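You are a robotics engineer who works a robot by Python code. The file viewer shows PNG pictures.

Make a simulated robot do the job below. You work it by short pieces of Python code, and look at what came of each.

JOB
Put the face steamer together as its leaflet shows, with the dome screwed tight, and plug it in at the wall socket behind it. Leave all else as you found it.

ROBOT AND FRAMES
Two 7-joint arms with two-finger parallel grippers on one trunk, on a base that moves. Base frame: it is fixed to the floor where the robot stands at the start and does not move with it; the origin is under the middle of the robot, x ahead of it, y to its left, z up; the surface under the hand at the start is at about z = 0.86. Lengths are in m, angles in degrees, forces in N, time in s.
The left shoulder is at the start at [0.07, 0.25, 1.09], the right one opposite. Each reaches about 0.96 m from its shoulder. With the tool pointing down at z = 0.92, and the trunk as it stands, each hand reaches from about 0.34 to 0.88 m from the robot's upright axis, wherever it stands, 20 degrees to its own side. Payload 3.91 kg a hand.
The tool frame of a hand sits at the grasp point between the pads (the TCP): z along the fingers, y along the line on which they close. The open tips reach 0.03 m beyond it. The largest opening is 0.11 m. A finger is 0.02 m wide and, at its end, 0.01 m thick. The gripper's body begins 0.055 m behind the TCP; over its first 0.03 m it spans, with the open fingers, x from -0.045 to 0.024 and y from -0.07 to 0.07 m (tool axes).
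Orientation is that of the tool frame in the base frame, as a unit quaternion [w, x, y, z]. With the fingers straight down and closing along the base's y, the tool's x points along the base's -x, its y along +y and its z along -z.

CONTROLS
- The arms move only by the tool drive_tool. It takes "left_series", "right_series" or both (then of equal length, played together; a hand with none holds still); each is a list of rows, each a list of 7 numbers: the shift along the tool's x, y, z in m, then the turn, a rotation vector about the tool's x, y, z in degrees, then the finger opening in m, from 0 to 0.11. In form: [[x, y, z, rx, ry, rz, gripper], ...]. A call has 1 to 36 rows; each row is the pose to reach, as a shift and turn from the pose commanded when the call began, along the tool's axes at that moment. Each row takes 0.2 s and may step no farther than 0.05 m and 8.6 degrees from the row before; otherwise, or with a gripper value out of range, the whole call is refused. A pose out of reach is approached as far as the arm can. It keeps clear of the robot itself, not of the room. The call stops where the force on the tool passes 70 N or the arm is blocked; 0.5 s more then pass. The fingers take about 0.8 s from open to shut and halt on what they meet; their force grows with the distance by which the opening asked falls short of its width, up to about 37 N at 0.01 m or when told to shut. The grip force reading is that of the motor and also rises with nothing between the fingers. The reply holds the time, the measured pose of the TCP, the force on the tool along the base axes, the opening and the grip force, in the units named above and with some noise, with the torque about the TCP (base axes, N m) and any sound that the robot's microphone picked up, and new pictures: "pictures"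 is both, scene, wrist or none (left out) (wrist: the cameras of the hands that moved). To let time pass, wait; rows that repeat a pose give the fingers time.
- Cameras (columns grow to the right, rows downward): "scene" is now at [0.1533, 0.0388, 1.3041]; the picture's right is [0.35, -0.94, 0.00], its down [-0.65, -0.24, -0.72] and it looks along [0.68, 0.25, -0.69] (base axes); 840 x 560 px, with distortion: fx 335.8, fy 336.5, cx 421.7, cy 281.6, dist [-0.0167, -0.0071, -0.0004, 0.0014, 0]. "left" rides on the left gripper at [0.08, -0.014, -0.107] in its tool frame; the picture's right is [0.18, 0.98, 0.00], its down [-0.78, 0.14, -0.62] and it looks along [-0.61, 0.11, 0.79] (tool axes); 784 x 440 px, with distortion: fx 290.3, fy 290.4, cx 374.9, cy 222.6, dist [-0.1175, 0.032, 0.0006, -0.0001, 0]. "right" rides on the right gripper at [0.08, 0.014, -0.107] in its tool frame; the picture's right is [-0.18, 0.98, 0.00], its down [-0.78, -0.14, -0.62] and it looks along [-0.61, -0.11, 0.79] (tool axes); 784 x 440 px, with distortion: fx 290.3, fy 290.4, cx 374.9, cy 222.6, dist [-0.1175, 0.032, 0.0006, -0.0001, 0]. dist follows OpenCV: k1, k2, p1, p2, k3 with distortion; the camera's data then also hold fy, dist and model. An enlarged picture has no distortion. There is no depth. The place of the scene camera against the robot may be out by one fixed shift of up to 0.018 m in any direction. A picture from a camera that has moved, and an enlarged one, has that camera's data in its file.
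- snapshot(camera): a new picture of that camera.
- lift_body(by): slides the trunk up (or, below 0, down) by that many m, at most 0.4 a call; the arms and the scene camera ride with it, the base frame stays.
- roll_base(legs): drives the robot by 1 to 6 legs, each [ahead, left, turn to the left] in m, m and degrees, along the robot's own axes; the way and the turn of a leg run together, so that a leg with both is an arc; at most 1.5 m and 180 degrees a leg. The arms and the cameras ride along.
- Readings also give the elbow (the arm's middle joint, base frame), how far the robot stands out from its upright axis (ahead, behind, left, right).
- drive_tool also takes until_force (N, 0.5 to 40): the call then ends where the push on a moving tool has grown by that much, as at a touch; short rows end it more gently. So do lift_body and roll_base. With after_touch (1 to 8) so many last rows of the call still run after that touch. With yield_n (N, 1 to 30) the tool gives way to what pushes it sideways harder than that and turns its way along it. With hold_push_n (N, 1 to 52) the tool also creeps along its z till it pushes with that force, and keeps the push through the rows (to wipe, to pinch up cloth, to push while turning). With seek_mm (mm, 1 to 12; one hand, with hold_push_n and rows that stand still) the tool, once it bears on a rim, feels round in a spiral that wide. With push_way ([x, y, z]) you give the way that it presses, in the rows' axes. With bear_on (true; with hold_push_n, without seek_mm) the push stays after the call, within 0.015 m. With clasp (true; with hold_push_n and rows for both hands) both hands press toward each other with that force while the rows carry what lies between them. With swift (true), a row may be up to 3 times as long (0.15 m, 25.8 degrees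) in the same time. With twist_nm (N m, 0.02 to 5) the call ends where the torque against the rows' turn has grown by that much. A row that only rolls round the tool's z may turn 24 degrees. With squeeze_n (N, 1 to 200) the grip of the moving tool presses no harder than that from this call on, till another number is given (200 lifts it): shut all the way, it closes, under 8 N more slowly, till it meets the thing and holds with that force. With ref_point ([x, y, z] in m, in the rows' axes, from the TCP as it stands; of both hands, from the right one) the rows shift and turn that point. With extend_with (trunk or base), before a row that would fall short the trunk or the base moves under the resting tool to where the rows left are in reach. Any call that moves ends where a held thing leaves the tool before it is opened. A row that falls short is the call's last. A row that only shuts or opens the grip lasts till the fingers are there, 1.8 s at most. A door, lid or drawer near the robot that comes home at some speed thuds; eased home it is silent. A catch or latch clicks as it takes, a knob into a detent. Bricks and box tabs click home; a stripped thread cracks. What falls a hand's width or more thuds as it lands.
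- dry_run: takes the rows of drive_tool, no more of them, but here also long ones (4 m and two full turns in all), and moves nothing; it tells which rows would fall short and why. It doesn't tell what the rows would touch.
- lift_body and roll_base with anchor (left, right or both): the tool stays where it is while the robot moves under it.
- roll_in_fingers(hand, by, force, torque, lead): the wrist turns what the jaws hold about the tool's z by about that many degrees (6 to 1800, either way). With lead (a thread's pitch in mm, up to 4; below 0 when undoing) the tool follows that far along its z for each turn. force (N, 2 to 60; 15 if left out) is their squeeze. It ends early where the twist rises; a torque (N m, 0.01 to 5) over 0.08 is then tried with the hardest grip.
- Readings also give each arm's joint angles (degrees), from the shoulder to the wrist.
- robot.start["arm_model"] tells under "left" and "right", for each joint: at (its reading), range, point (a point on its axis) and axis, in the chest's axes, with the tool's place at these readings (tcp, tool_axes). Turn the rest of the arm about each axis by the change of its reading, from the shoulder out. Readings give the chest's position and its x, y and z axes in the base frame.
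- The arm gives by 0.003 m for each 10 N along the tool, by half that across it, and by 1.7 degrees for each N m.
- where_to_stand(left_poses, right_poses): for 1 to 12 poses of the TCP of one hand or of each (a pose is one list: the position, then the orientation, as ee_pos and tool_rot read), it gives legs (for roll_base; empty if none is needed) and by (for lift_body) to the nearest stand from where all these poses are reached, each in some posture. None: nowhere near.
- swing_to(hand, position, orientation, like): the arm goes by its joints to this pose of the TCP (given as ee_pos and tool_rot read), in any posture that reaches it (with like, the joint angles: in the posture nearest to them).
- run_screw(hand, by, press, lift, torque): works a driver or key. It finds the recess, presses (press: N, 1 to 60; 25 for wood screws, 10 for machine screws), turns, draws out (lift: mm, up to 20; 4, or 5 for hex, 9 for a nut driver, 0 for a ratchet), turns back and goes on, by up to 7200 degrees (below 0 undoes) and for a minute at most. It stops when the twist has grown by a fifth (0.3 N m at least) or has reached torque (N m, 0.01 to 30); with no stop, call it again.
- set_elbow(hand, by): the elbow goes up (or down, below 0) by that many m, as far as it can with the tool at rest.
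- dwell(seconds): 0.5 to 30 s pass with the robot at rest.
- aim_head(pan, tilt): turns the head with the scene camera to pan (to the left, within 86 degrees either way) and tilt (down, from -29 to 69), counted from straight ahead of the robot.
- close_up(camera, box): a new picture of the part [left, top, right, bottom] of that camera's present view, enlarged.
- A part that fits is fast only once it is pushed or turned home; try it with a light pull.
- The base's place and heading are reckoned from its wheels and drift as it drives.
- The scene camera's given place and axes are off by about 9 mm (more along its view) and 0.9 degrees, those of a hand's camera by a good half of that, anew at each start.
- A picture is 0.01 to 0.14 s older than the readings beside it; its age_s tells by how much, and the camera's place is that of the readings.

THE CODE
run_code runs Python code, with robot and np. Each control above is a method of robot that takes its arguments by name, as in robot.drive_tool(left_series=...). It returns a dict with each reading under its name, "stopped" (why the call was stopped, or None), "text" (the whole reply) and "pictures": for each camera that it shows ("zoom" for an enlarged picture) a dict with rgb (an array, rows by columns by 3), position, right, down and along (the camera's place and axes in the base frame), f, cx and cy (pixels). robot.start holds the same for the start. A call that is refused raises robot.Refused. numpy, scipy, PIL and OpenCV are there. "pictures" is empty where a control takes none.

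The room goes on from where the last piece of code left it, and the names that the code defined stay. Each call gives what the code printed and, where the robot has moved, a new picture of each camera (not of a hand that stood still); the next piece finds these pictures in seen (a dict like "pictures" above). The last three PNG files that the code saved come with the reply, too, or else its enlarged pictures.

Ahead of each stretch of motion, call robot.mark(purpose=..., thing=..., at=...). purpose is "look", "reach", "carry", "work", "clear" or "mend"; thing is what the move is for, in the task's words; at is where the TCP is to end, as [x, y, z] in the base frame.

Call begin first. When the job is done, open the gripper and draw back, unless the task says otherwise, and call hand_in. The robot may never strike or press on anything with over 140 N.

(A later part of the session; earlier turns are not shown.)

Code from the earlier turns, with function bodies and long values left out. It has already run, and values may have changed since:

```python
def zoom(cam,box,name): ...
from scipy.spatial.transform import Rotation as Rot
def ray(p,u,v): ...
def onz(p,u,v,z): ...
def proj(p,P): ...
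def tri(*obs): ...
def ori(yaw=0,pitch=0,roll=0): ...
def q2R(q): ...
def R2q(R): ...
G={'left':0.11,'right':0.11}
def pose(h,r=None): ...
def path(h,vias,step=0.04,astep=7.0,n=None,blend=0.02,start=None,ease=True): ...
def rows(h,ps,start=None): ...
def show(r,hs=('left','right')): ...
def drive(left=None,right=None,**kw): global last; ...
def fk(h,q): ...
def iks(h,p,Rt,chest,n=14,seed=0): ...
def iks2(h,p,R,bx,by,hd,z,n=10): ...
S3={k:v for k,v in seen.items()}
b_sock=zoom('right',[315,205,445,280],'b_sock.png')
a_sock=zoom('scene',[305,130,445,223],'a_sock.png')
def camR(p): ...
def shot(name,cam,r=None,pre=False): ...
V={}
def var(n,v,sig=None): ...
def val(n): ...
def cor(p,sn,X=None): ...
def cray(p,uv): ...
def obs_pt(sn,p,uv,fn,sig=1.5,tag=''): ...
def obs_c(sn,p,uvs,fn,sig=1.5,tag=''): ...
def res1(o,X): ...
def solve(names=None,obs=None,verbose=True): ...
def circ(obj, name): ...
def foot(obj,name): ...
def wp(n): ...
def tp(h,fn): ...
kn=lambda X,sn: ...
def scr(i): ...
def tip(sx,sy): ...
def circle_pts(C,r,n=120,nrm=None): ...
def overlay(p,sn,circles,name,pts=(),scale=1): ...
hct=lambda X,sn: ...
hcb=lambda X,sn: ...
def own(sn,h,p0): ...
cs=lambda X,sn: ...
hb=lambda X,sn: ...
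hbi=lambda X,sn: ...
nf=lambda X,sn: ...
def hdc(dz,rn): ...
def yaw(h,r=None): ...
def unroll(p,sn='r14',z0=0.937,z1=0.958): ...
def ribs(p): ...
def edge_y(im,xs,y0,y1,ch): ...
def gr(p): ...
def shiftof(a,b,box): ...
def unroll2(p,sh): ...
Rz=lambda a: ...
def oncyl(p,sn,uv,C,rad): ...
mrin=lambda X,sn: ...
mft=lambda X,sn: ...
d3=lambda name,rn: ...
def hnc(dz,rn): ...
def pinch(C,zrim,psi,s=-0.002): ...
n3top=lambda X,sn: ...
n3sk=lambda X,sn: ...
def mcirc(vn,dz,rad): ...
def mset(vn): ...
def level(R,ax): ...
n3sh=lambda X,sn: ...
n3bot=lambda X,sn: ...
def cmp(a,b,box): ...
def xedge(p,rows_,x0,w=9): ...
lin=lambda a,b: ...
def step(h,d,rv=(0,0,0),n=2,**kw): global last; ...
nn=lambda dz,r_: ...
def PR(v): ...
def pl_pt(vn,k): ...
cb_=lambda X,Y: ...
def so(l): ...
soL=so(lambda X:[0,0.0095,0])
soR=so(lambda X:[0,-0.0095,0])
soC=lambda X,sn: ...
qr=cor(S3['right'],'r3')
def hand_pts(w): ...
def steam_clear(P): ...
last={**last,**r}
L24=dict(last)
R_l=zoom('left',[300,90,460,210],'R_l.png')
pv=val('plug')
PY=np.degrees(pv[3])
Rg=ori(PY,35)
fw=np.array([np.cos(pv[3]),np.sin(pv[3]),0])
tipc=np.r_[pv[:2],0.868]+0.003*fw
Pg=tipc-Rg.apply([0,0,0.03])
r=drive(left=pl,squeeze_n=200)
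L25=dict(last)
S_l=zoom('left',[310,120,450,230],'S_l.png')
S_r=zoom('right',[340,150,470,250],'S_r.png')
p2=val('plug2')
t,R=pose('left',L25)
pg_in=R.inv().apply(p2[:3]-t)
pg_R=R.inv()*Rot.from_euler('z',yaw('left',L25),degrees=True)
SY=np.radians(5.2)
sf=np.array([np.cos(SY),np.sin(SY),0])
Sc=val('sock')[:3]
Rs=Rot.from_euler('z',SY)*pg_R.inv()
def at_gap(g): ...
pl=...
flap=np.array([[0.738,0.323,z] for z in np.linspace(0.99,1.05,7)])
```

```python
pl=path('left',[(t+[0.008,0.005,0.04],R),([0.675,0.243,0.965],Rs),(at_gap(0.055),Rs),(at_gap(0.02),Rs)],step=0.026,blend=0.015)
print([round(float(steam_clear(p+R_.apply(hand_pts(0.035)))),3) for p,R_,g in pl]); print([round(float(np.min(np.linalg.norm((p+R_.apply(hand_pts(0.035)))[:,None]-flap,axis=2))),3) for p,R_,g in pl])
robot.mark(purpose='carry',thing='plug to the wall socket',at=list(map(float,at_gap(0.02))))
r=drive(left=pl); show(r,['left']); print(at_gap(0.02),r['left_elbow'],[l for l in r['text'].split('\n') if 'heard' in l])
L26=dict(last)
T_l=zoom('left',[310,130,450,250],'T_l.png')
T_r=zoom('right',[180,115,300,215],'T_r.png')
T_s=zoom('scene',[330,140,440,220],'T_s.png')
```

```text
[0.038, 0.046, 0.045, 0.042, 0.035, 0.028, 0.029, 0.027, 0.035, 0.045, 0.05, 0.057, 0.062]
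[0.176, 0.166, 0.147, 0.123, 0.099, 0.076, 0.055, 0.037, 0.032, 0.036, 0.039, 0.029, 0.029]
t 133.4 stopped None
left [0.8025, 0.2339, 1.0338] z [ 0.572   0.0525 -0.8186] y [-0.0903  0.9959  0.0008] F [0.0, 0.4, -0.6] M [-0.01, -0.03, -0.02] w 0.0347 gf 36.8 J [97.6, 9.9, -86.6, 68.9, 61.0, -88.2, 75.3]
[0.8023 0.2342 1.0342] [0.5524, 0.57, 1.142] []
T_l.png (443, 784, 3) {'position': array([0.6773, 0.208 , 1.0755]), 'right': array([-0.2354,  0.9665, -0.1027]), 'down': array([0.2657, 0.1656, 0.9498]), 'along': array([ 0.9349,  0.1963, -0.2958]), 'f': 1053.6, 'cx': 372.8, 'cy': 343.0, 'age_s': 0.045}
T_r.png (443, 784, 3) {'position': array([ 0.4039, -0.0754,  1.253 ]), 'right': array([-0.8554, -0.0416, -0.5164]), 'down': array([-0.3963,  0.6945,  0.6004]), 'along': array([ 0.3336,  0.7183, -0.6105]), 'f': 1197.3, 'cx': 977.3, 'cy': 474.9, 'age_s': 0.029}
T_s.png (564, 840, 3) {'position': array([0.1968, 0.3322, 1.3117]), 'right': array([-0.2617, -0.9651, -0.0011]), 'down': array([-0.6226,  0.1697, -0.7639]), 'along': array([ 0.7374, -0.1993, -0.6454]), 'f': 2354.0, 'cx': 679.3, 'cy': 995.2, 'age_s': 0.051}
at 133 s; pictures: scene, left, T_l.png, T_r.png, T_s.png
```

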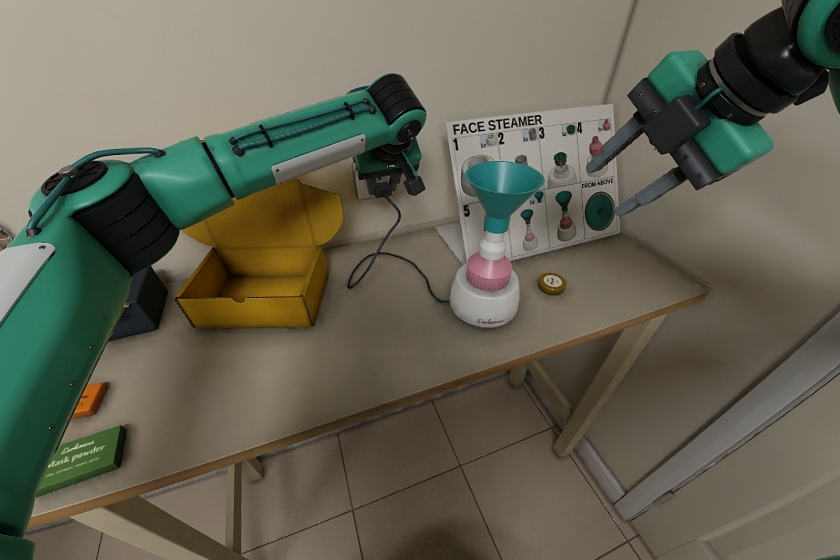

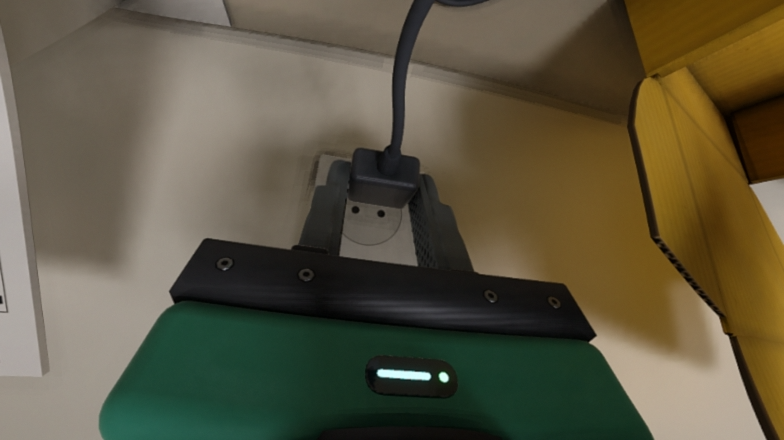

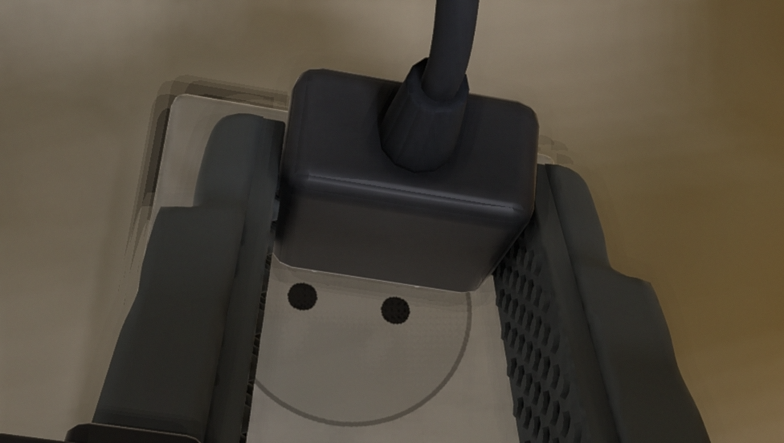

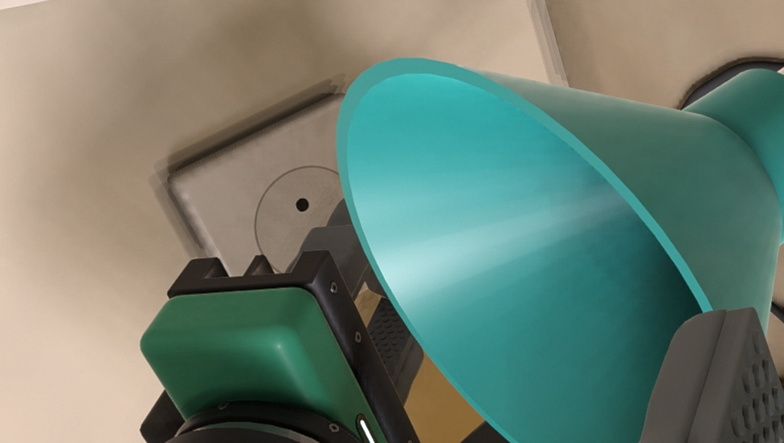

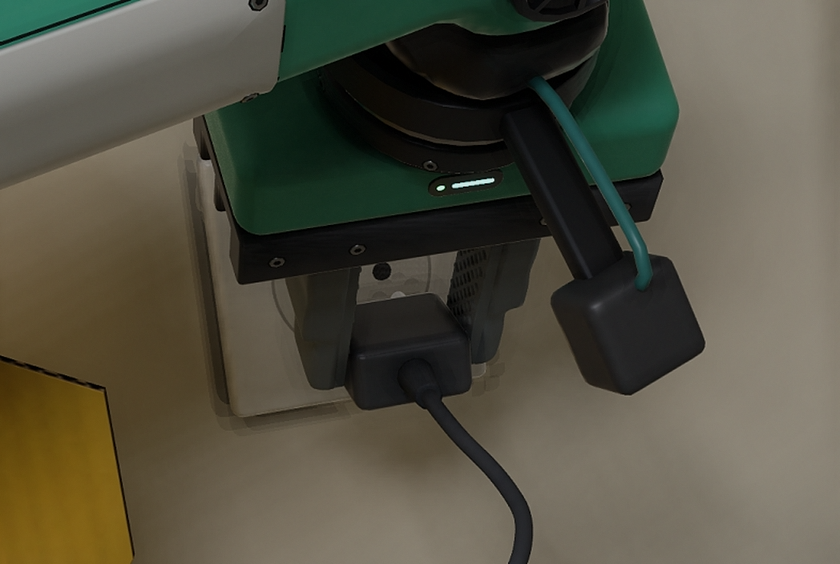

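```python
shot('l26','left',L26); own('l26','left',T_l); shot('s26','scene',L26); shot('r26','right',L26)
t,R=pose('left',L26)
var('plug3',[*(t+R.apply(pg_in)),SY,0,0],[0.002,0.002,0.002,0.01,0.015,0.008])
def mapuv(uv,a,b): return tuple(proj(dict(b,position=np.zeros(3),right=np.eye(3)[0],down=np.eye(3)[1],along=np.eye(3)[2]),cray(a,[uv])[0])[0])
print('plug shift in hand px',[np.round(mapuv(uv,S_l,T_l),1) for uv in [(289,113),(549,154),(485,360),(306,335),(420,352)]])
for k,uv in {(-1,-1,-1):(297,67),(-1,1,-1):(537,105),(-1,-1,1):(284,177),(-1,1,1):(530,217),(1,-1,1):(273,261),(1,1,1):(478,294),'rel':(443,80)}.items(): obs_pt('l26',T_l,uv,pl_pt('plug3',k),3,'plug')
def blob(p,uv,w=22):
    g=p['rgb'].astype(float).sum(2); x,y=map(int,uv); a=g[y-w:y+w+1,x-w:x+w+1]; m=a<(a[w,w]+np.median(a))/2
    from scipy.ndimage import label
    lab,_=label(m); Y,X=np.nonzero(lab==lab[w,w]); return (x-w+X.mean(),y-w+Y.mean())
hR_,hL_=blob(T_l,(302,296)),blob(T_l,(395,310)); print(hR_,hL_)
obs_pt('l26',T_l,hR_,soR,0.7,'h');obs_pt('l26',T_l,hL_,soL,0.7,'h');obs_c('l26',T_l,[(352,425),(470,315),(270,392),(440,388)],soC,1,'sc')
obs_pt('s26',T_s,(382,271),soR,1.5,'h');obs_c('s26',T_s,[(274,290),(431,268)],soC,2,'sc');obs_pt('r26',T_r,(302,205),soR,1,'h')
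for k,uv in {(-1,1,1):(353,353),(-1,-1,1):(469,335),(-1,1,-1):(360,410),(-1,-1,-1):(471,391),(1,-1,1):(436,293),'pR':(397,298)}.items(): obs_pt('s26',T_s,uv,pl_pt('plug3',k),2.5,'plug')
for i,uv in [(3,(277,262)),(2,(358,250))]: obs_pt('s26',T_s,uv,tp('left',scr(i)),2,'scr')
solve(['plug3','sock','sh_l26','sh_s26','sh_r26','sh_r22','sh_r17']); p3=val('plug3'); print(np.degrees(p3[3:]),val('sh_l26'),val('sh_s26'))
Zs=Rot.from_euler('z',SY)
for k,f in(('pL',soL),('pR',soR)): print(k,'hole - pin (ahead,left,up)',Zs.inv().apply(f(val,0)-pl_pt('plug3',k)(val,0)))
pts=[pl_pt('plug3',k)(val,0) for k in('pL','pR')]; pts+=[P+sf*((val('sock')[:3]-P)@sf) for P in pts]
overlay(T_l,'l26',[soC(val,0)],'o1.png',pts=pts);overlay(T_s,'s26',[soC(val,0)],'o2.png',pts=pts);
```

```text
plug shift in hand px [array([297.4,  66.1]), array([536.8, 103.8]), array([477.8, 293.5]), array([313.1, 270.5]), array([418. , 286.1])]
(np.float64(301.9267515923567), np.float64(296.0716560509554)) (np.float64(394.9902597402597), np.float64(309.9788961038961))
plug3 [ 0.8152  0.2353  1.0099  0.0942 -0.0032  0.0006] +- [0.0008 0.0002 0.0004 0.0066 0.0084 0.0063]
sock [0.8698 0.2401 1.01   0.0756] +- [0.0003 0.0001 0.0001 0.0148]
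[('basein', 'r2', 2.8), ('base', 'r2', 3.4), ('cup', 's4', 2.9), ('hcb', 's5', 3.1), ('base', 's10', 3.5), ('wide', 's15', 3.9), ('neck2', 'l16', 2.4), ('neck2', 'l16', 3.6), ('d3', 'r17', 2.3), ('plug', 'l14', 7.3), ('sc', 'l26', 1.6)]
[ 5.398  -0.1837  0.0356] [-0.0011  0.0007  0.0008 -0.0023  0.0016  0.0003] [ 0.0004  0.0001  0.0001 -0.0001  0.0001 -0.0001]
pL hole - pin (ahead,left,up) [ 0.0208 -0.0003 -0.0001]
pR hole - pin (ahead,left,up) [ 0.0205 -0.0003 -0.0001]
at 133 s; pictures: o1.png, o2.png
```

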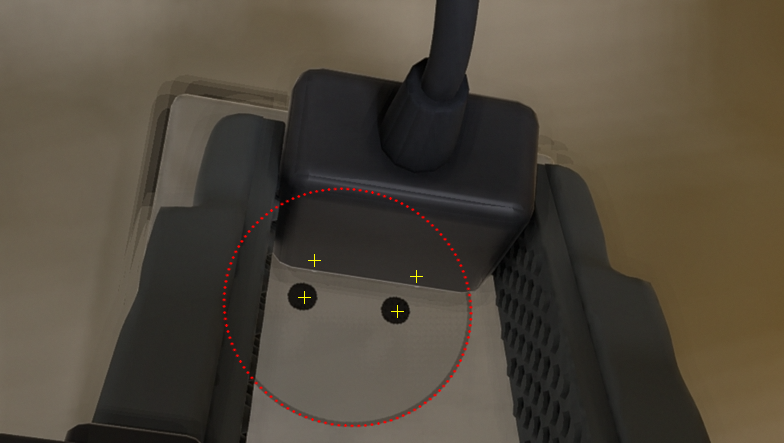

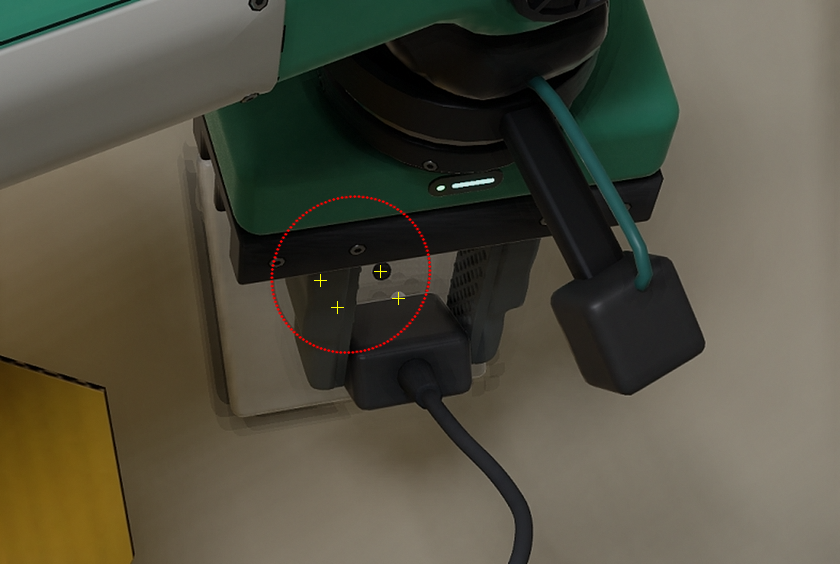

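```python
t0,R=pose('left'); d=Zs.apply([0,-0.0003,0])
pl=[(t0+d+sf*s,R,0.0) for s in (0.005,0.011,0.016,0.019,0.022,0.025,0.028,0.031,0.034,0.037,0.040)]
robot.mark(purpose='work',thing='plug into the wall socket',at=list(map(float,t0+sf*0.038)))
r=drive(left=pl,until_force=6); show(r,['left']); print(r['text'].split('\n')[-2:]); print('advance',Zs.inv().apply(pose('left')[0]-t0))
U_l=zoom('left',[290,120,470,260],'U_l.png')
U_r=zoom('right',[180,115,300,215],'U_r.png')
U_s=zoom('scene',[330,140,440,220],'U_s.png')
```

```text
t 135.8 stopped stopped in row 9 (left hand): the force on the tool changed by as much as was asked; the commanded pose now lies on the row's line, as far along as the tool got
left [0.829, 0.2361, 1.0338] z [ 0.5771  0.0534 -0.8149] y [-0.0922  0.9957 -0.0001] F [3.1, 0.0, 0.5] M [0.02, -0.07, 0.03] w 0.0347 gf 36.6 J [97.1, 8.4, -86.1, 62.9, 60.4, -86.0, 71.4]
['head pan, tilt: [-3.1, 39.9]', "stopped in row 9 (left hand): the force on the tool changed by as much as was asked; the commanded pose now lies on the row's line, as far along as the tool got"]
advance [ 0.0266 -0.0002  0.    ]
U_l.png (443, 784, 3) {'position': array([0.7045, 0.2081, 1.0745]), 'right': array([-0.2348,  0.9664, -0.1048]), 'down': array([0.2609, 0.1666, 0.9509]), 'along': array([ 0.9364,  0.1959, -0.2913]), 'f': 897.2, 'cx': 375.3, 'cy': 326.1, 'age_s': 0.05}
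U_r.png (443, 784, 3) {'position': array([ 0.4044, -0.0754,  1.2529]), 'right': array([-0.8555, -0.0417, -0.5161]), 'down': array([-0.3962,  0.6944,  0.6007]), 'along': array([ 0.3333,  0.7185, -0.6105]), 'f': 1197.3, 'cx': 977.3, 'cy': 474.9, 'age_s': 0.034}
U_s.png (564, 840, 3) {'position': array([0.1973, 0.3322, 1.3116]), 'right': array([-0.2616, -0.9652, -0.001 ]), 'down': array([-0.6229,  0.1696, -0.7637]), 'along': array([ 0.7372, -0.1992, -0.6456]), 'f': 2354.0, 'cx': 679.3, 'cy': 995.2, 'age_s': 0.056}
at 136 s; pictures: scene, left, U_l.png, U_r.png, U_s.png
```

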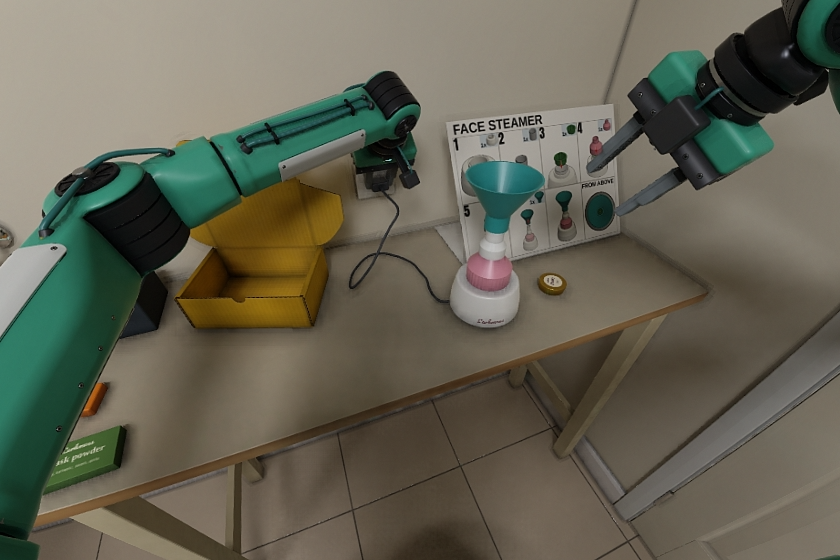

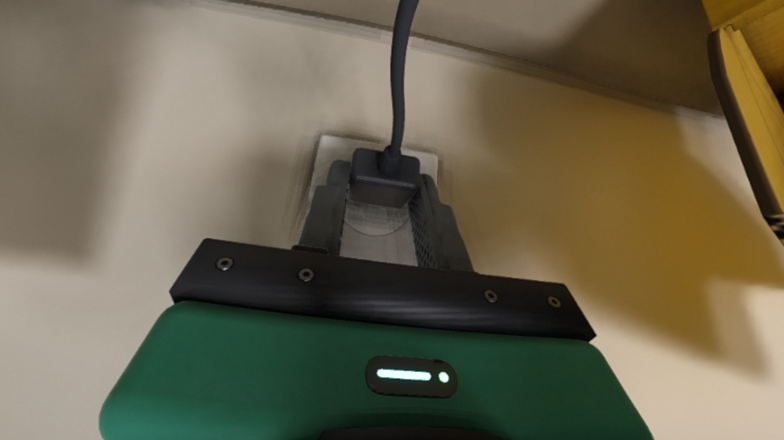

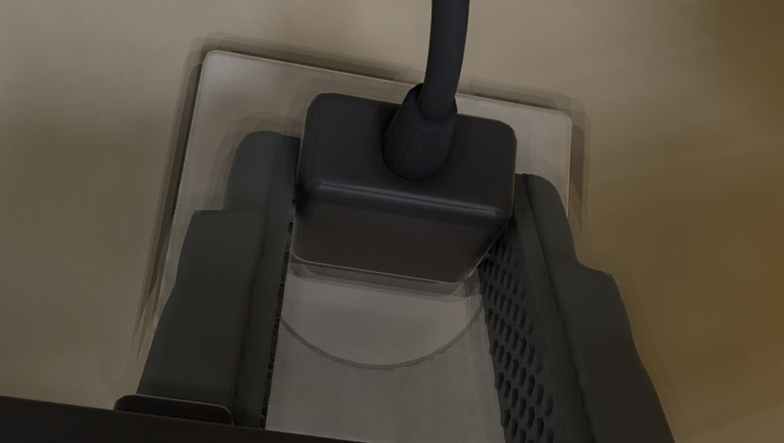

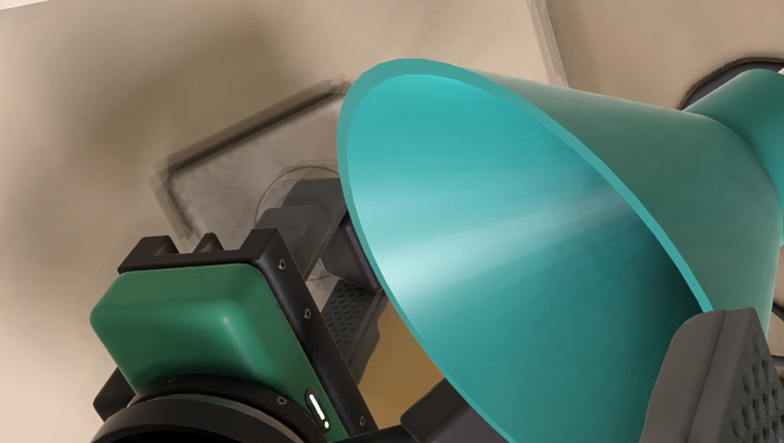

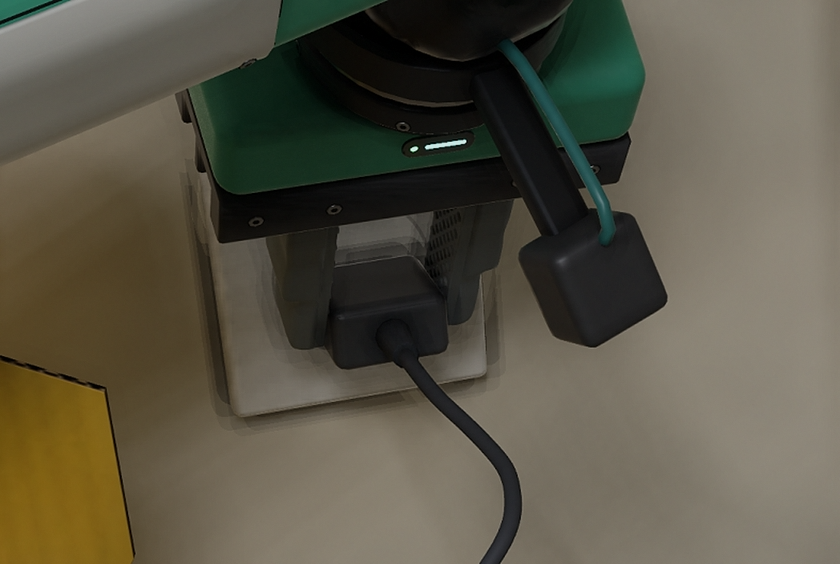

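```python
t,R=pose('left')
r=drive(left=[(t,R,0.0)]*7,hold_push_n=22,push_way=list(map(float,R.inv().apply(sf)))); show(r,['left']); print(r['text'].split('\n')[-2:]); print('advance',Zs.inv().apply(pose('left')[0]-t0))
L27=dict(last)
V_l=zoom('left',[290,120,470,260],'V_l.png')
V_r=zoom('right',[180,115,300,215],'V_r.png')
V_s=zoom('scene',[330,140,440,220],'V_s.png')
```

```text
t 137.3 stopped None
left [0.8349, 0.2359, 1.034] z [ 0.56    0.0526 -0.8268] y [-0.0922  0.9957  0.0009] F [-20.4, 2.9, 0.3] M [-0.03, 0.41, 0.2] w 0.0347 gf 36.9 J [96.9, 7.3, -85.6, 59.3, 61.1, -85.5, 69.0]
['chest axes: [[0.9777, -0.2099, -0.0012], [0.2099, 0.9777, 0.0015], [0.0009, -0.0018, 1.0]]', 'head pan, tilt: [-3.1, 39.9]']
advance [ 0.0324 -0.0009  0.0002]
V_l.png (443, 784, 3) {'position': array([0.7119, 0.2089, 1.078 ]), 'right': array([-0.2366,  0.9664, -0.0997]), 'down': array([0.2792, 0.1659, 0.9458]), 'along': array([ 0.9306,  0.1959, -0.3091]), 'f': 897.2, 'cx': 375.3, 'cy': 326.1, 'age_s': 0.026}
V_r.png (443, 784, 3) {'position': array([ 0.4022, -0.0746,  1.2553]), 'right': array([-0.8548, -0.0413, -0.5174]), 'down': array([-0.3967,  0.6948,  0.5999]), 'along': array([ 0.3347,  0.718 , -0.6103]), 'f': 1197.3, 'cx': 977.3, 'cy': 474.9, 'age_s': 0.043}
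V_s.png (564, 840, 3) {'position': array([0.193 , 0.3327, 1.3122]), 'right': array([-0.2617, -0.9651, -0.0015]), 'down': array([-0.6204,  0.1694, -0.7658]), 'along': array([ 0.7393, -0.1995, -0.6431]), 'f': 2354.0, 'cx': 679.3, 'cy': 995.2, 'age_s': 0.032}
at 137 s; pictures: scene, left, V_l.png, V_r.png, V_s.png
```

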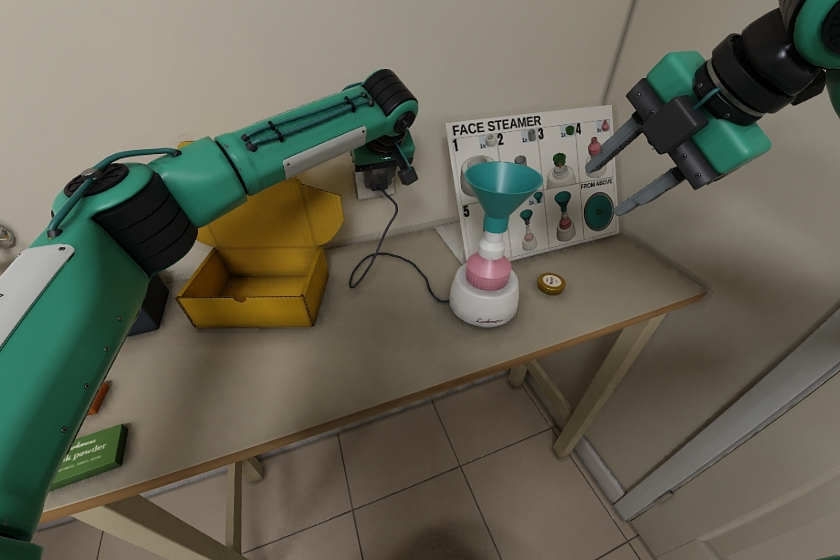

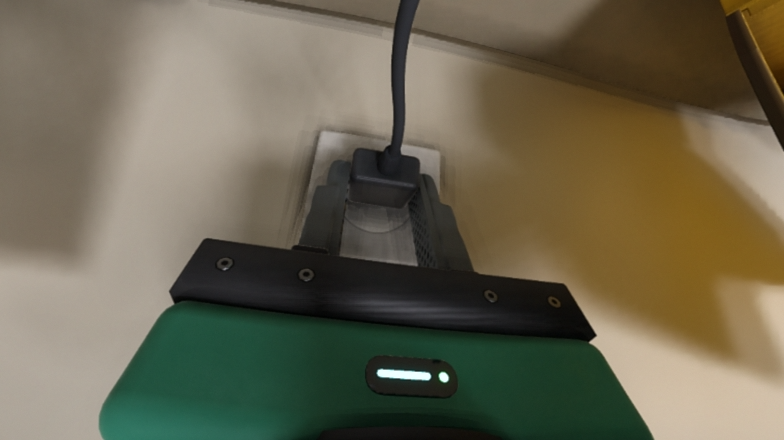

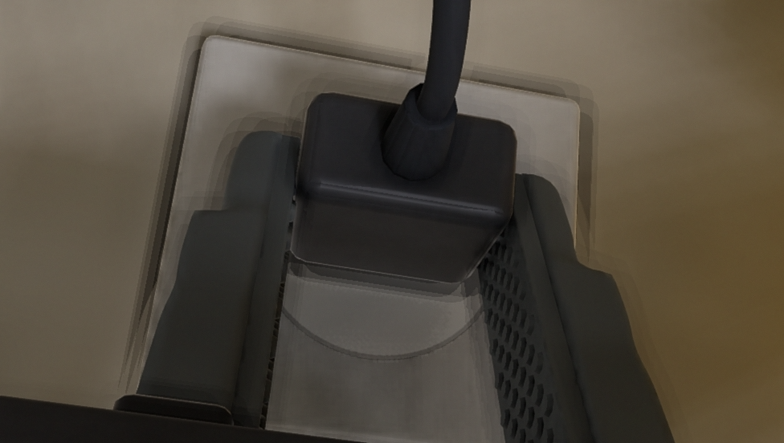

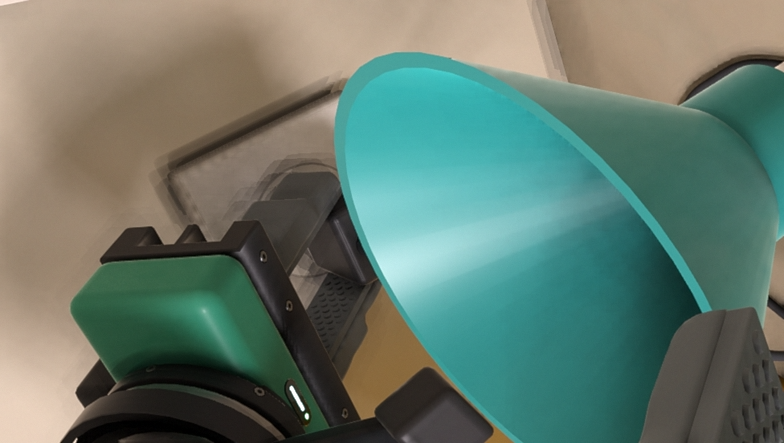

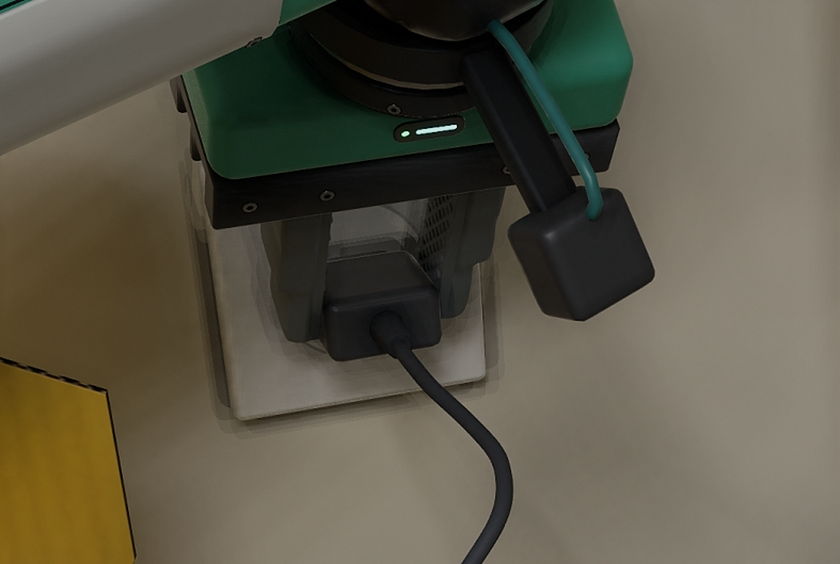

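```python
shot('l27','left',L27); own('l27','left',V_l); shot('s27','scene',L27)
V['sock'][1]=np.r_[val('sock')[:3],SY]; V['sock'][2]=np.array([1,1,1,0.003])
cn=lambda sy,sz: so(lambda X:[X('sock_w')[1],sy*X('sock_w')[0],sz*X('sock_w')[0]])
for sn,p,d_ in [('s3',a_sock,{(1,-1):(327,411),(-1,-1):(538,376),(1,1):(296,191),(-1,1):(526,162)}),('r3',b_sock,{(-1,-1):(267,134),(1,-1):(476,117),(-1,1):(293,371),(1,1):(505,340)}),('l26',T_l,{(-1,-1):(174,93)}),('l27',V_l,{(-1,-1):(205,34),(1,-1):(580,98)}),('s27',V_s,{(1,-1):(235,420),(-1,-1):(486,380)})]:
    for k,uv in d_.items(): obs_pt(sn,p,uv,cn(*k),2,'corner')
obs_c('l27',V_l,[(385,358),(290,314),(478,318),(330,347),(440,346)],soC,1,'sc')
t,R=pose('left',L27)
var('plug4',[*(t+R.apply(pg_in)),SY,0.015,0],[0.003,0.003,0.003,0.01,0.015,0.008])
for k,uv in {(-1,-1,-1):(297,67),(-1,1,-1):(537,105),(-1,-1,1):(284,177),(-1,1,1):(530,217),(1,-1,1):(273,261),(1,1,1):(478,294),'rel':(443,80)}.items(): obs_pt('l27',V_l,mapuv(uv,T_l,V_l),pl_pt('plug4',k),3,'plug')
for k,uv in {(-1,1,1):(330,310),(-1,-1,1):(438,291),(-1,1,-1):(333,361),(-1,-1,-1):(440,343),(1,-1,1):(406,251)}.items(): obs_pt('s27',V_s,uv,pl_pt('plug4',k),2.5,'plug')
for i,uv in [(3,(250,208)),(2,(326,196))]: obs_pt('s27',V_s,uv,tp('left',scr(i)),2,'scr')
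solve(['plug4','plug3','sock','sock_w','sh_l27','sh_s27','sh_l26','sh_s26']); p4=val('plug4'); print(np.degrees(p4[3:]))
print('socket - plug centre',Zs.inv().apply(val('sock')[:3]-p4[:3]),'before',Zs.inv().apply(val('sock')[:3]-val('plug3')[:3]))
```

```text
plug4 [0.8477 0.2371 1.0104 0.0942 0.0058 0.0003] +- [0.0009 0.0003 0.0005 0.0075 0.0104 0.0066]
plug3 [ 0.8151  0.2353  1.0098  0.0941 -0.0029  0.0006] +- [0.0008 0.0002 0.0004 0.0066 0.0084 0.0063]
sock [0.8696 0.24   1.0098 0.09  ] +- [0.0003 0.0001 0.0001 0.0028]
sock_w [0.0414 0.0017] +- [0.0002 0.0004]
[('basein', 'r2', 2.8), ('base', 'r2', 3.4), ('cup', 's4', 2.9), ('hcb', 's5', 3.1), ('base', 's10', 3.5), ('wide', 's15', 3.9), ('neck2', 'l16', 2.4), ('neck2', 'l16', 3.6), ('d3', 'r17', 2.3), ('plug', 'l14', 7.3), ('sc', 'l26', 1.7), ('sc', 'l27', 1.8)]
[5.3994 0.3321 0.0178]
socket - plug centre [ 0.0222  0.0009 -0.0005] before [ 0.0547 -0.0002 -0.    ]
at 137 s; pictures: none, as the robot has not moved
```

```python
t,R=pose('left'); rv=R.inv().apply(Zs.apply([0,-0.9,0])); lat=R.inv().apply(Zs.apply([0,0.0004,0]))
rw=[[*map(float,lat*min(k/2,1)),*map(float,rv*min(k/2,1)),0.0] for k in range(1,8)]
r=robot.drive_tool(left_series=rw,hold_push_n=30,push_way=list(map(float,R.inv().apply(sf))),ref_point=list(map(float,pg_in))); last={**last,**r}; show(r,['left']); print(r['text'].split('\n')[-2:]); print('advance',Zs.inv().apply(pose('left')[0]-t0))
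L28=dict(last)
W_l=zoom('left',[290,120,470,260],'W_l.png')
W_r=zoom('right',[180,115,300,215],'W_r.png')
W_s=zoom('scene',[330,140,440,220],'W_s.png')
```

```text
t 139.1 stopped None
left [0.8399, 0.2374, 1.0343] z [ 0.5652  0.0536 -0.8232] y [-0.089   0.996   0.0037] F [-32.5, 4.7, -3.1] M [0.01, 0.65, 0.13] w 0.0347 gf 37.0 J [96.7, 6.9, -85.6, 58.0, 60.8, -84.9, 68.0]
['head pan, tilt: [-3.1, 39.9]', 'heard: snap']
advance [0.0376 0.0001 0.0005]
W_l.png (443, 784, 3) {'position': array([0.7145, 0.2108, 1.0771]), 'right': array([-0.2338,  0.9671, -0.1003]), 'down': array([0.2753, 0.1648, 0.9472]), 'along': array([ 0.9325,  0.1939, -0.3048]), 'f': 897.2, 'cx': 375.3, 'cy': 326.1, 'age_s': 0.051}
W_r.png (443, 784, 3) {'position': array([ 0.4018, -0.0736,  1.2547]), 'right': array([-0.8557, -0.0416, -0.5159]), 'down': array([-0.3957,  0.695 ,  0.6003]), 'along': array([ 0.3337,  0.7177, -0.6112]), 'f': 1197.3, 'cx': 977.3, 'cy': 474.9, 'age_s': 0.035}
W_s.png (564, 840, 3) {'position': array([0.1912, 0.3329, 1.3124]), 'right': array([-0.2618, -0.9651, -0.0017]), 'down': array([-0.6193,  0.1693, -0.7667]), 'along': array([ 0.7402, -0.1997, -0.6421]), 'f': 2354.0, 'cx': 679.3, 'cy': 995.2, 'age_s': 0.057}
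at 139 s; pictures: scene, left, W_l.png, W_r.png, W_s.png
```

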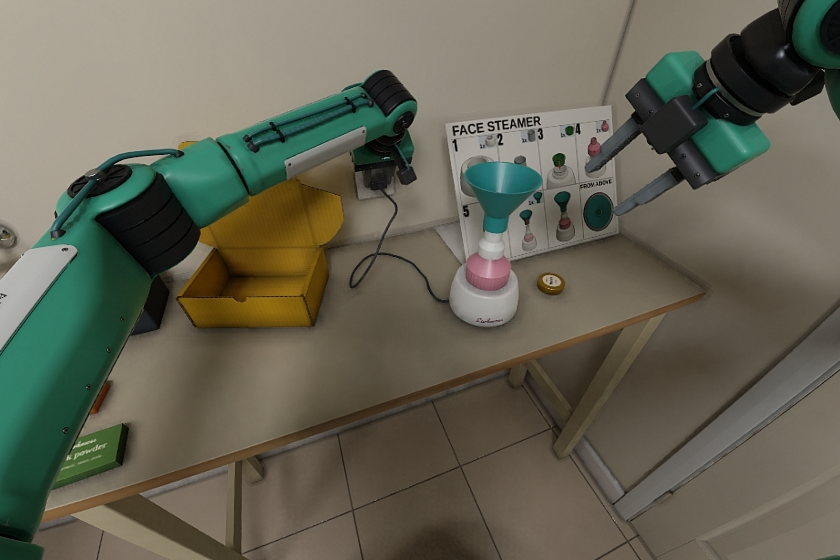

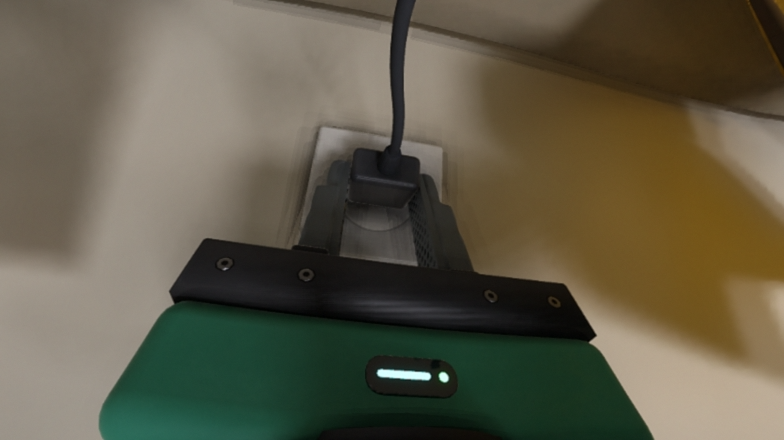

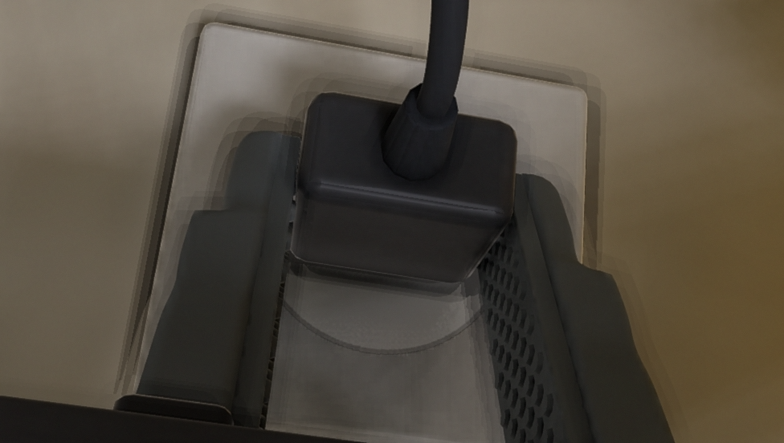

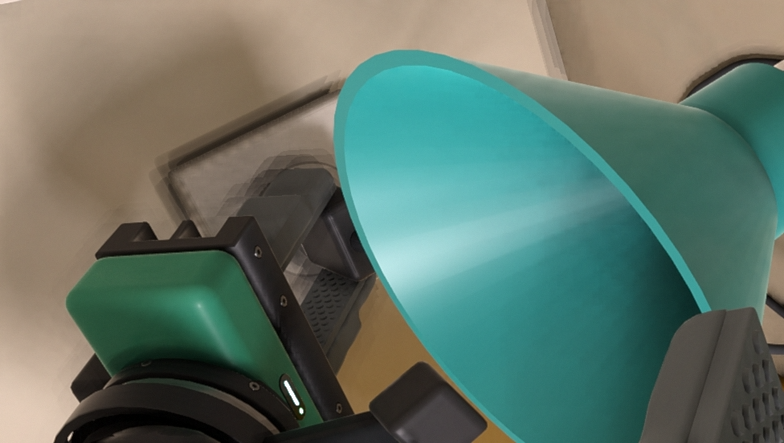

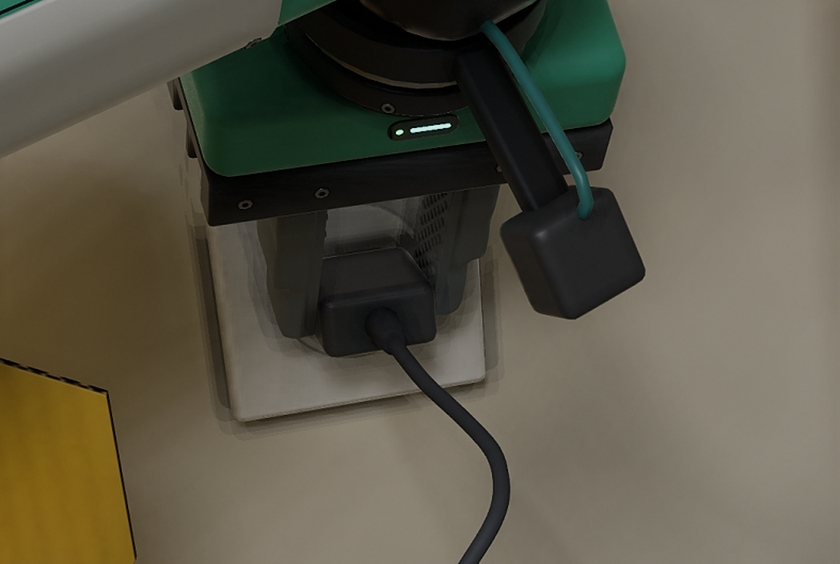

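```python
t,R=pose('left'); b=R.inv().apply(-sf); rv=R.inv().apply(Zs.apply([0,0.6,0]))
robot.mark(purpose='clear',thing='plug',at=[0.56,0.33,1.12])
r=robot.drive_tool(left_series=[[*map(float,b*0.003),*map(float,rv/2),0.0],[*map(float,b*0.0055),*map(float,rv),0.0],[*map(float,b*0.0055),*map(float,rv),0.06]],ref_point=list(map(float,pg_in))); last={**last,**r}; G['left']=0.06
show(r,['left']); print([l for l in r['text'].split('\n') if 'heard' in l])
t,R=pose('left')
pl=path('left',[(t+R.apply([0,0,-0.05])-0.01*sf,R,0.06),([0.72,0.26,1.14],R,0.08),([0.56,0.37,1.14],ori(0,35),0.11)],step=0.035,blend=0.015)
print(len(pl),robot.dry_run(left_series=rows('left',pl))['text'])
print([round(float(steam_clear(p+R_.apply(hand_pts(g)))),3) for p,R_,g in pl])
q3=cor(S3['scene'],'s3'); top1=tri((q3,278,138),(qr,513,290)); print(top1)
lid=np.array([[0.738,0.323,z] for z in np.linspace(0.99,1.05,5)]+[[0.75,0.35,1.055]]+[[0.76,y,z] for y in np.linspace(0.375,0.6,12) for z in np.linspace(0.95,1.14,10)])
print([round(float(np.min(np.linalg.norm((p+R_.apply(hand_pts(g)))[:,None]-lid,axis=2))),3) for p,R_,g in pl])
```

```text
t 140.2 stopped None
left [0.8436, 0.2407, 1.036] z [ 0.5706  0.0513 -0.8196] y [-0.0865  0.9962  0.0021] F [-10.1, 6.8, 3.1] M [0.09, 0.23, -0.13] w 0.059 gf 0.0 J [96.8, 7.3, -85.5, 58.5, 60.5, -84.8, 67.8]
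[]
12 every row is in reach
[0.076, 0.058, 0.054, 0.058, 0.063, 0.079, 0.092, 0.102, 0.117, 0.13, 0.145, 0.152]
(array([0.6978, 0.4036, 1.1442]), [0.0176, 0.0176])
[0.051, 0.059, 0.06, 0.046, 0.051, 0.057, 0.065, 0.086, 0.112, 0.137, 0.159, 0.169]
at 140 s; pictures: scene, left
```

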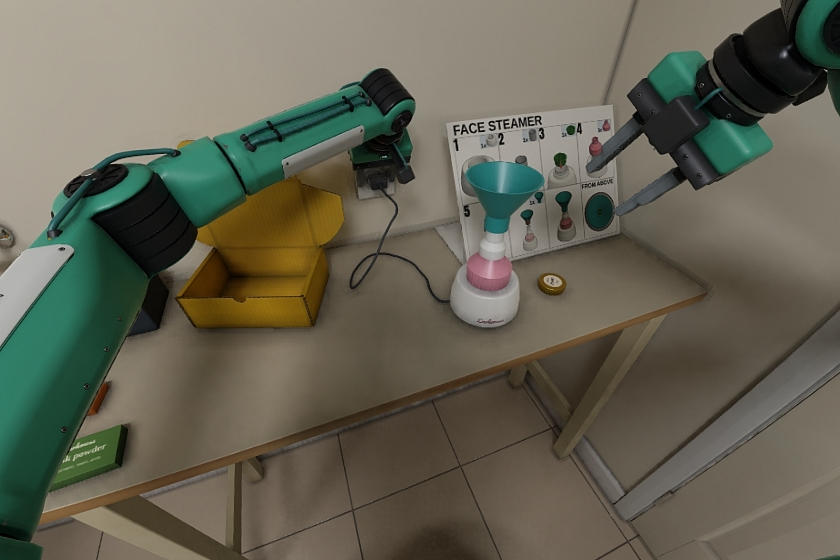

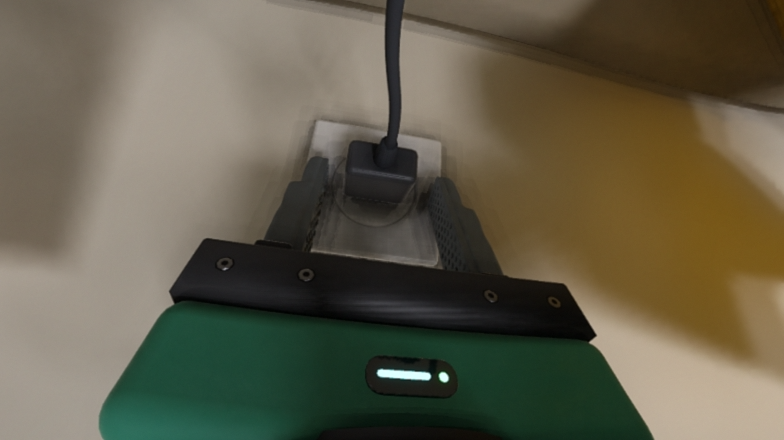

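```python
pl=path('left',[(t+R.apply([0,0,-0.05])-0.02*sf,R,0.06),([0.68,0.255,1.14],R,0.08),([0.53,0.38,1.12],ori(0,35),0.11)],step=0.035,blend=0.015)
print(len(pl),robot.dry_run(left_series=rows('left',pl))['text'])
robot.mark(purpose='clear',thing='plug',at=[0.53,0.38,1.12])
r=drive(left=pl); show(r); print([l for l in r['text'].split('\n') if 'heard' in l])
L29=dict(last)
X_s=zoom('scene',[345,140,565,335],'X_s.png')
X_p=zoom('scene',[330,140,440,220],'X_p.png')
X_r=zoom('right',[180,115,300,215],'X_r.png')
```

```text
13 every row is in reach
t 143.2 stopped None
left [0.5317, 0.3766, 1.1159] z [ 0.5811  0.0043 -0.8138] y [-0.0082  1.     -0.0005] F [-0.4, -1.2, 0.2] M [0.04, 0.01, 0.01] w 0.1084 gf 0.0 J [116.6, 33.2, -85.5, 125.9, 84.5, -101.1, 102.5]
right [0.4506, 0.0198, 1.1712] z [ 0.5073  0.1397 -0.8504] y [-0.8215 -0.2198 -0.5262] F [0.0, 0.7, -0.5] M [-0.01, 0.03, -0.03] w 0.0496 gf 0.1 J [91.9, 58.9, -46.9, 123.4, 96.3, -101.5, -52.2]
[]
X_s.png (564, 840, 3) {'position': array([0.1958, 0.3332, 1.3123]), 'right': array([-0.2618, -0.9651, -0.0006]), 'down': array([-0.622 ,  0.1692, -0.7645]), 'along': array([ 0.7379, -0.1998, -0.6446]), 'f': 969.5, 'cx': 323.5, 'cy': 409.9, 'age_s': 0.037}
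X_p.png (564, 840, 3) {'position': array([0.1958, 0.3332, 1.3123]), 'right': array([-0.2618, -0.9651, -0.0006]), 'down': array([-0.622 ,  0.1692, -0.7645]), 'along': array([ 0.7379, -0.1998, -0.6446]), 'f': 2354.0, 'cx': 679.3, 'cy': 995.2, 'age_s': 0.037}
X_r.png (443, 784, 3) {'position': array([ 0.4043, -0.0759,  1.2541]), 'right': array([-0.8555, -0.0414, -0.5161]), 'down': array([-0.3957,  0.6951,  0.6001]), 'along': array([ 0.334 ,  0.7177, -0.6111]), 'f': 1197.3, 'cx': 977.3, 'cy': 474.9, 'age_s': 0.048}
at 143 s; pictures: scene, left, X_s.png, X_p.png, X_r.png
```

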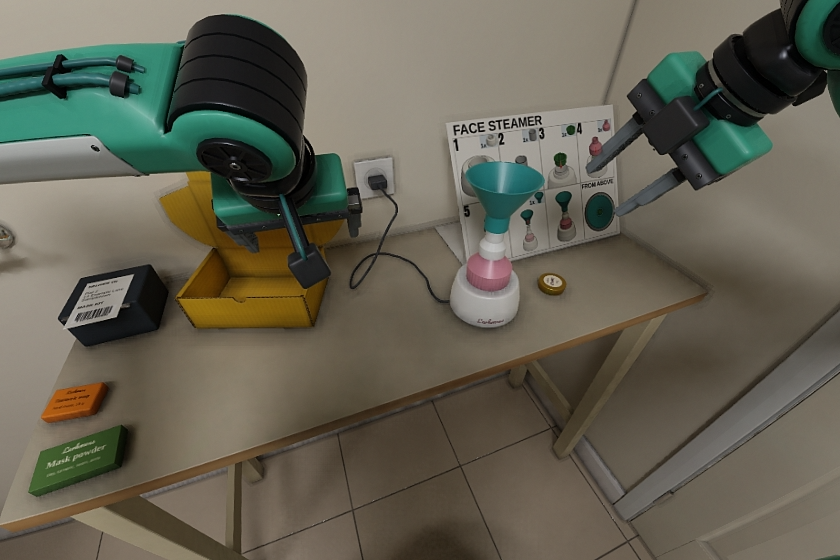

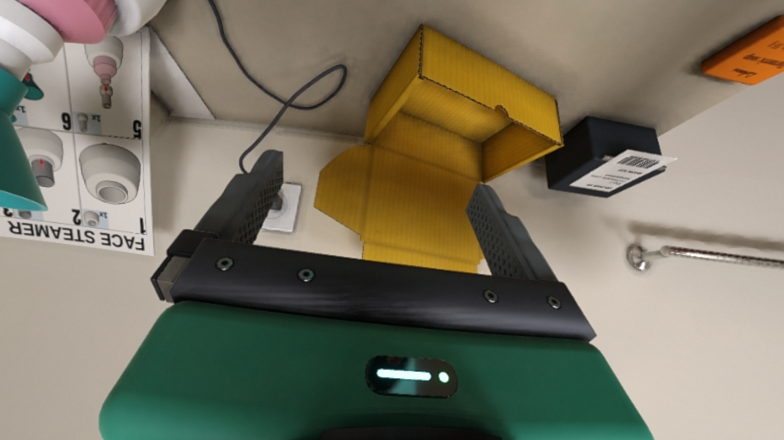

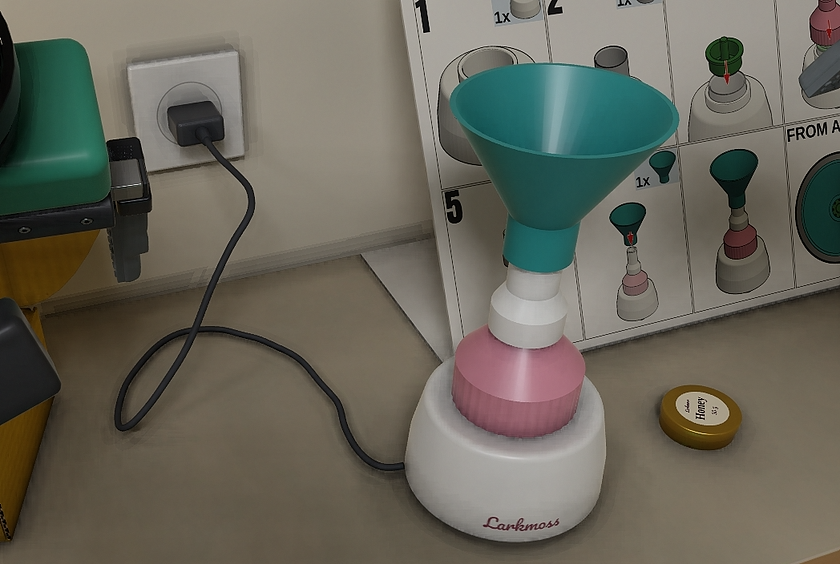

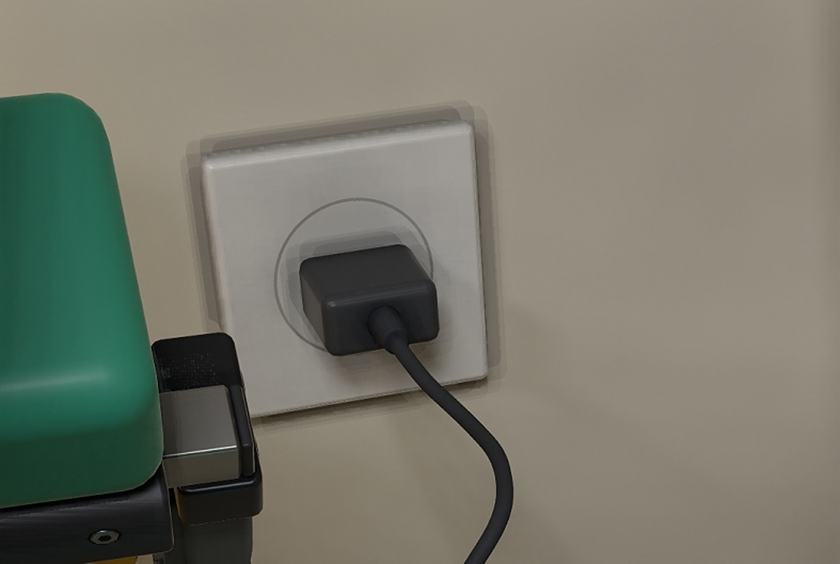

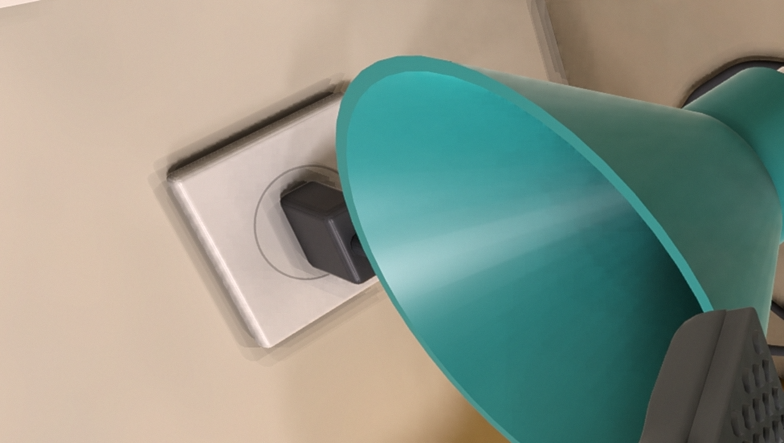

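Request:
hand_in()

```text
Handed in.
```

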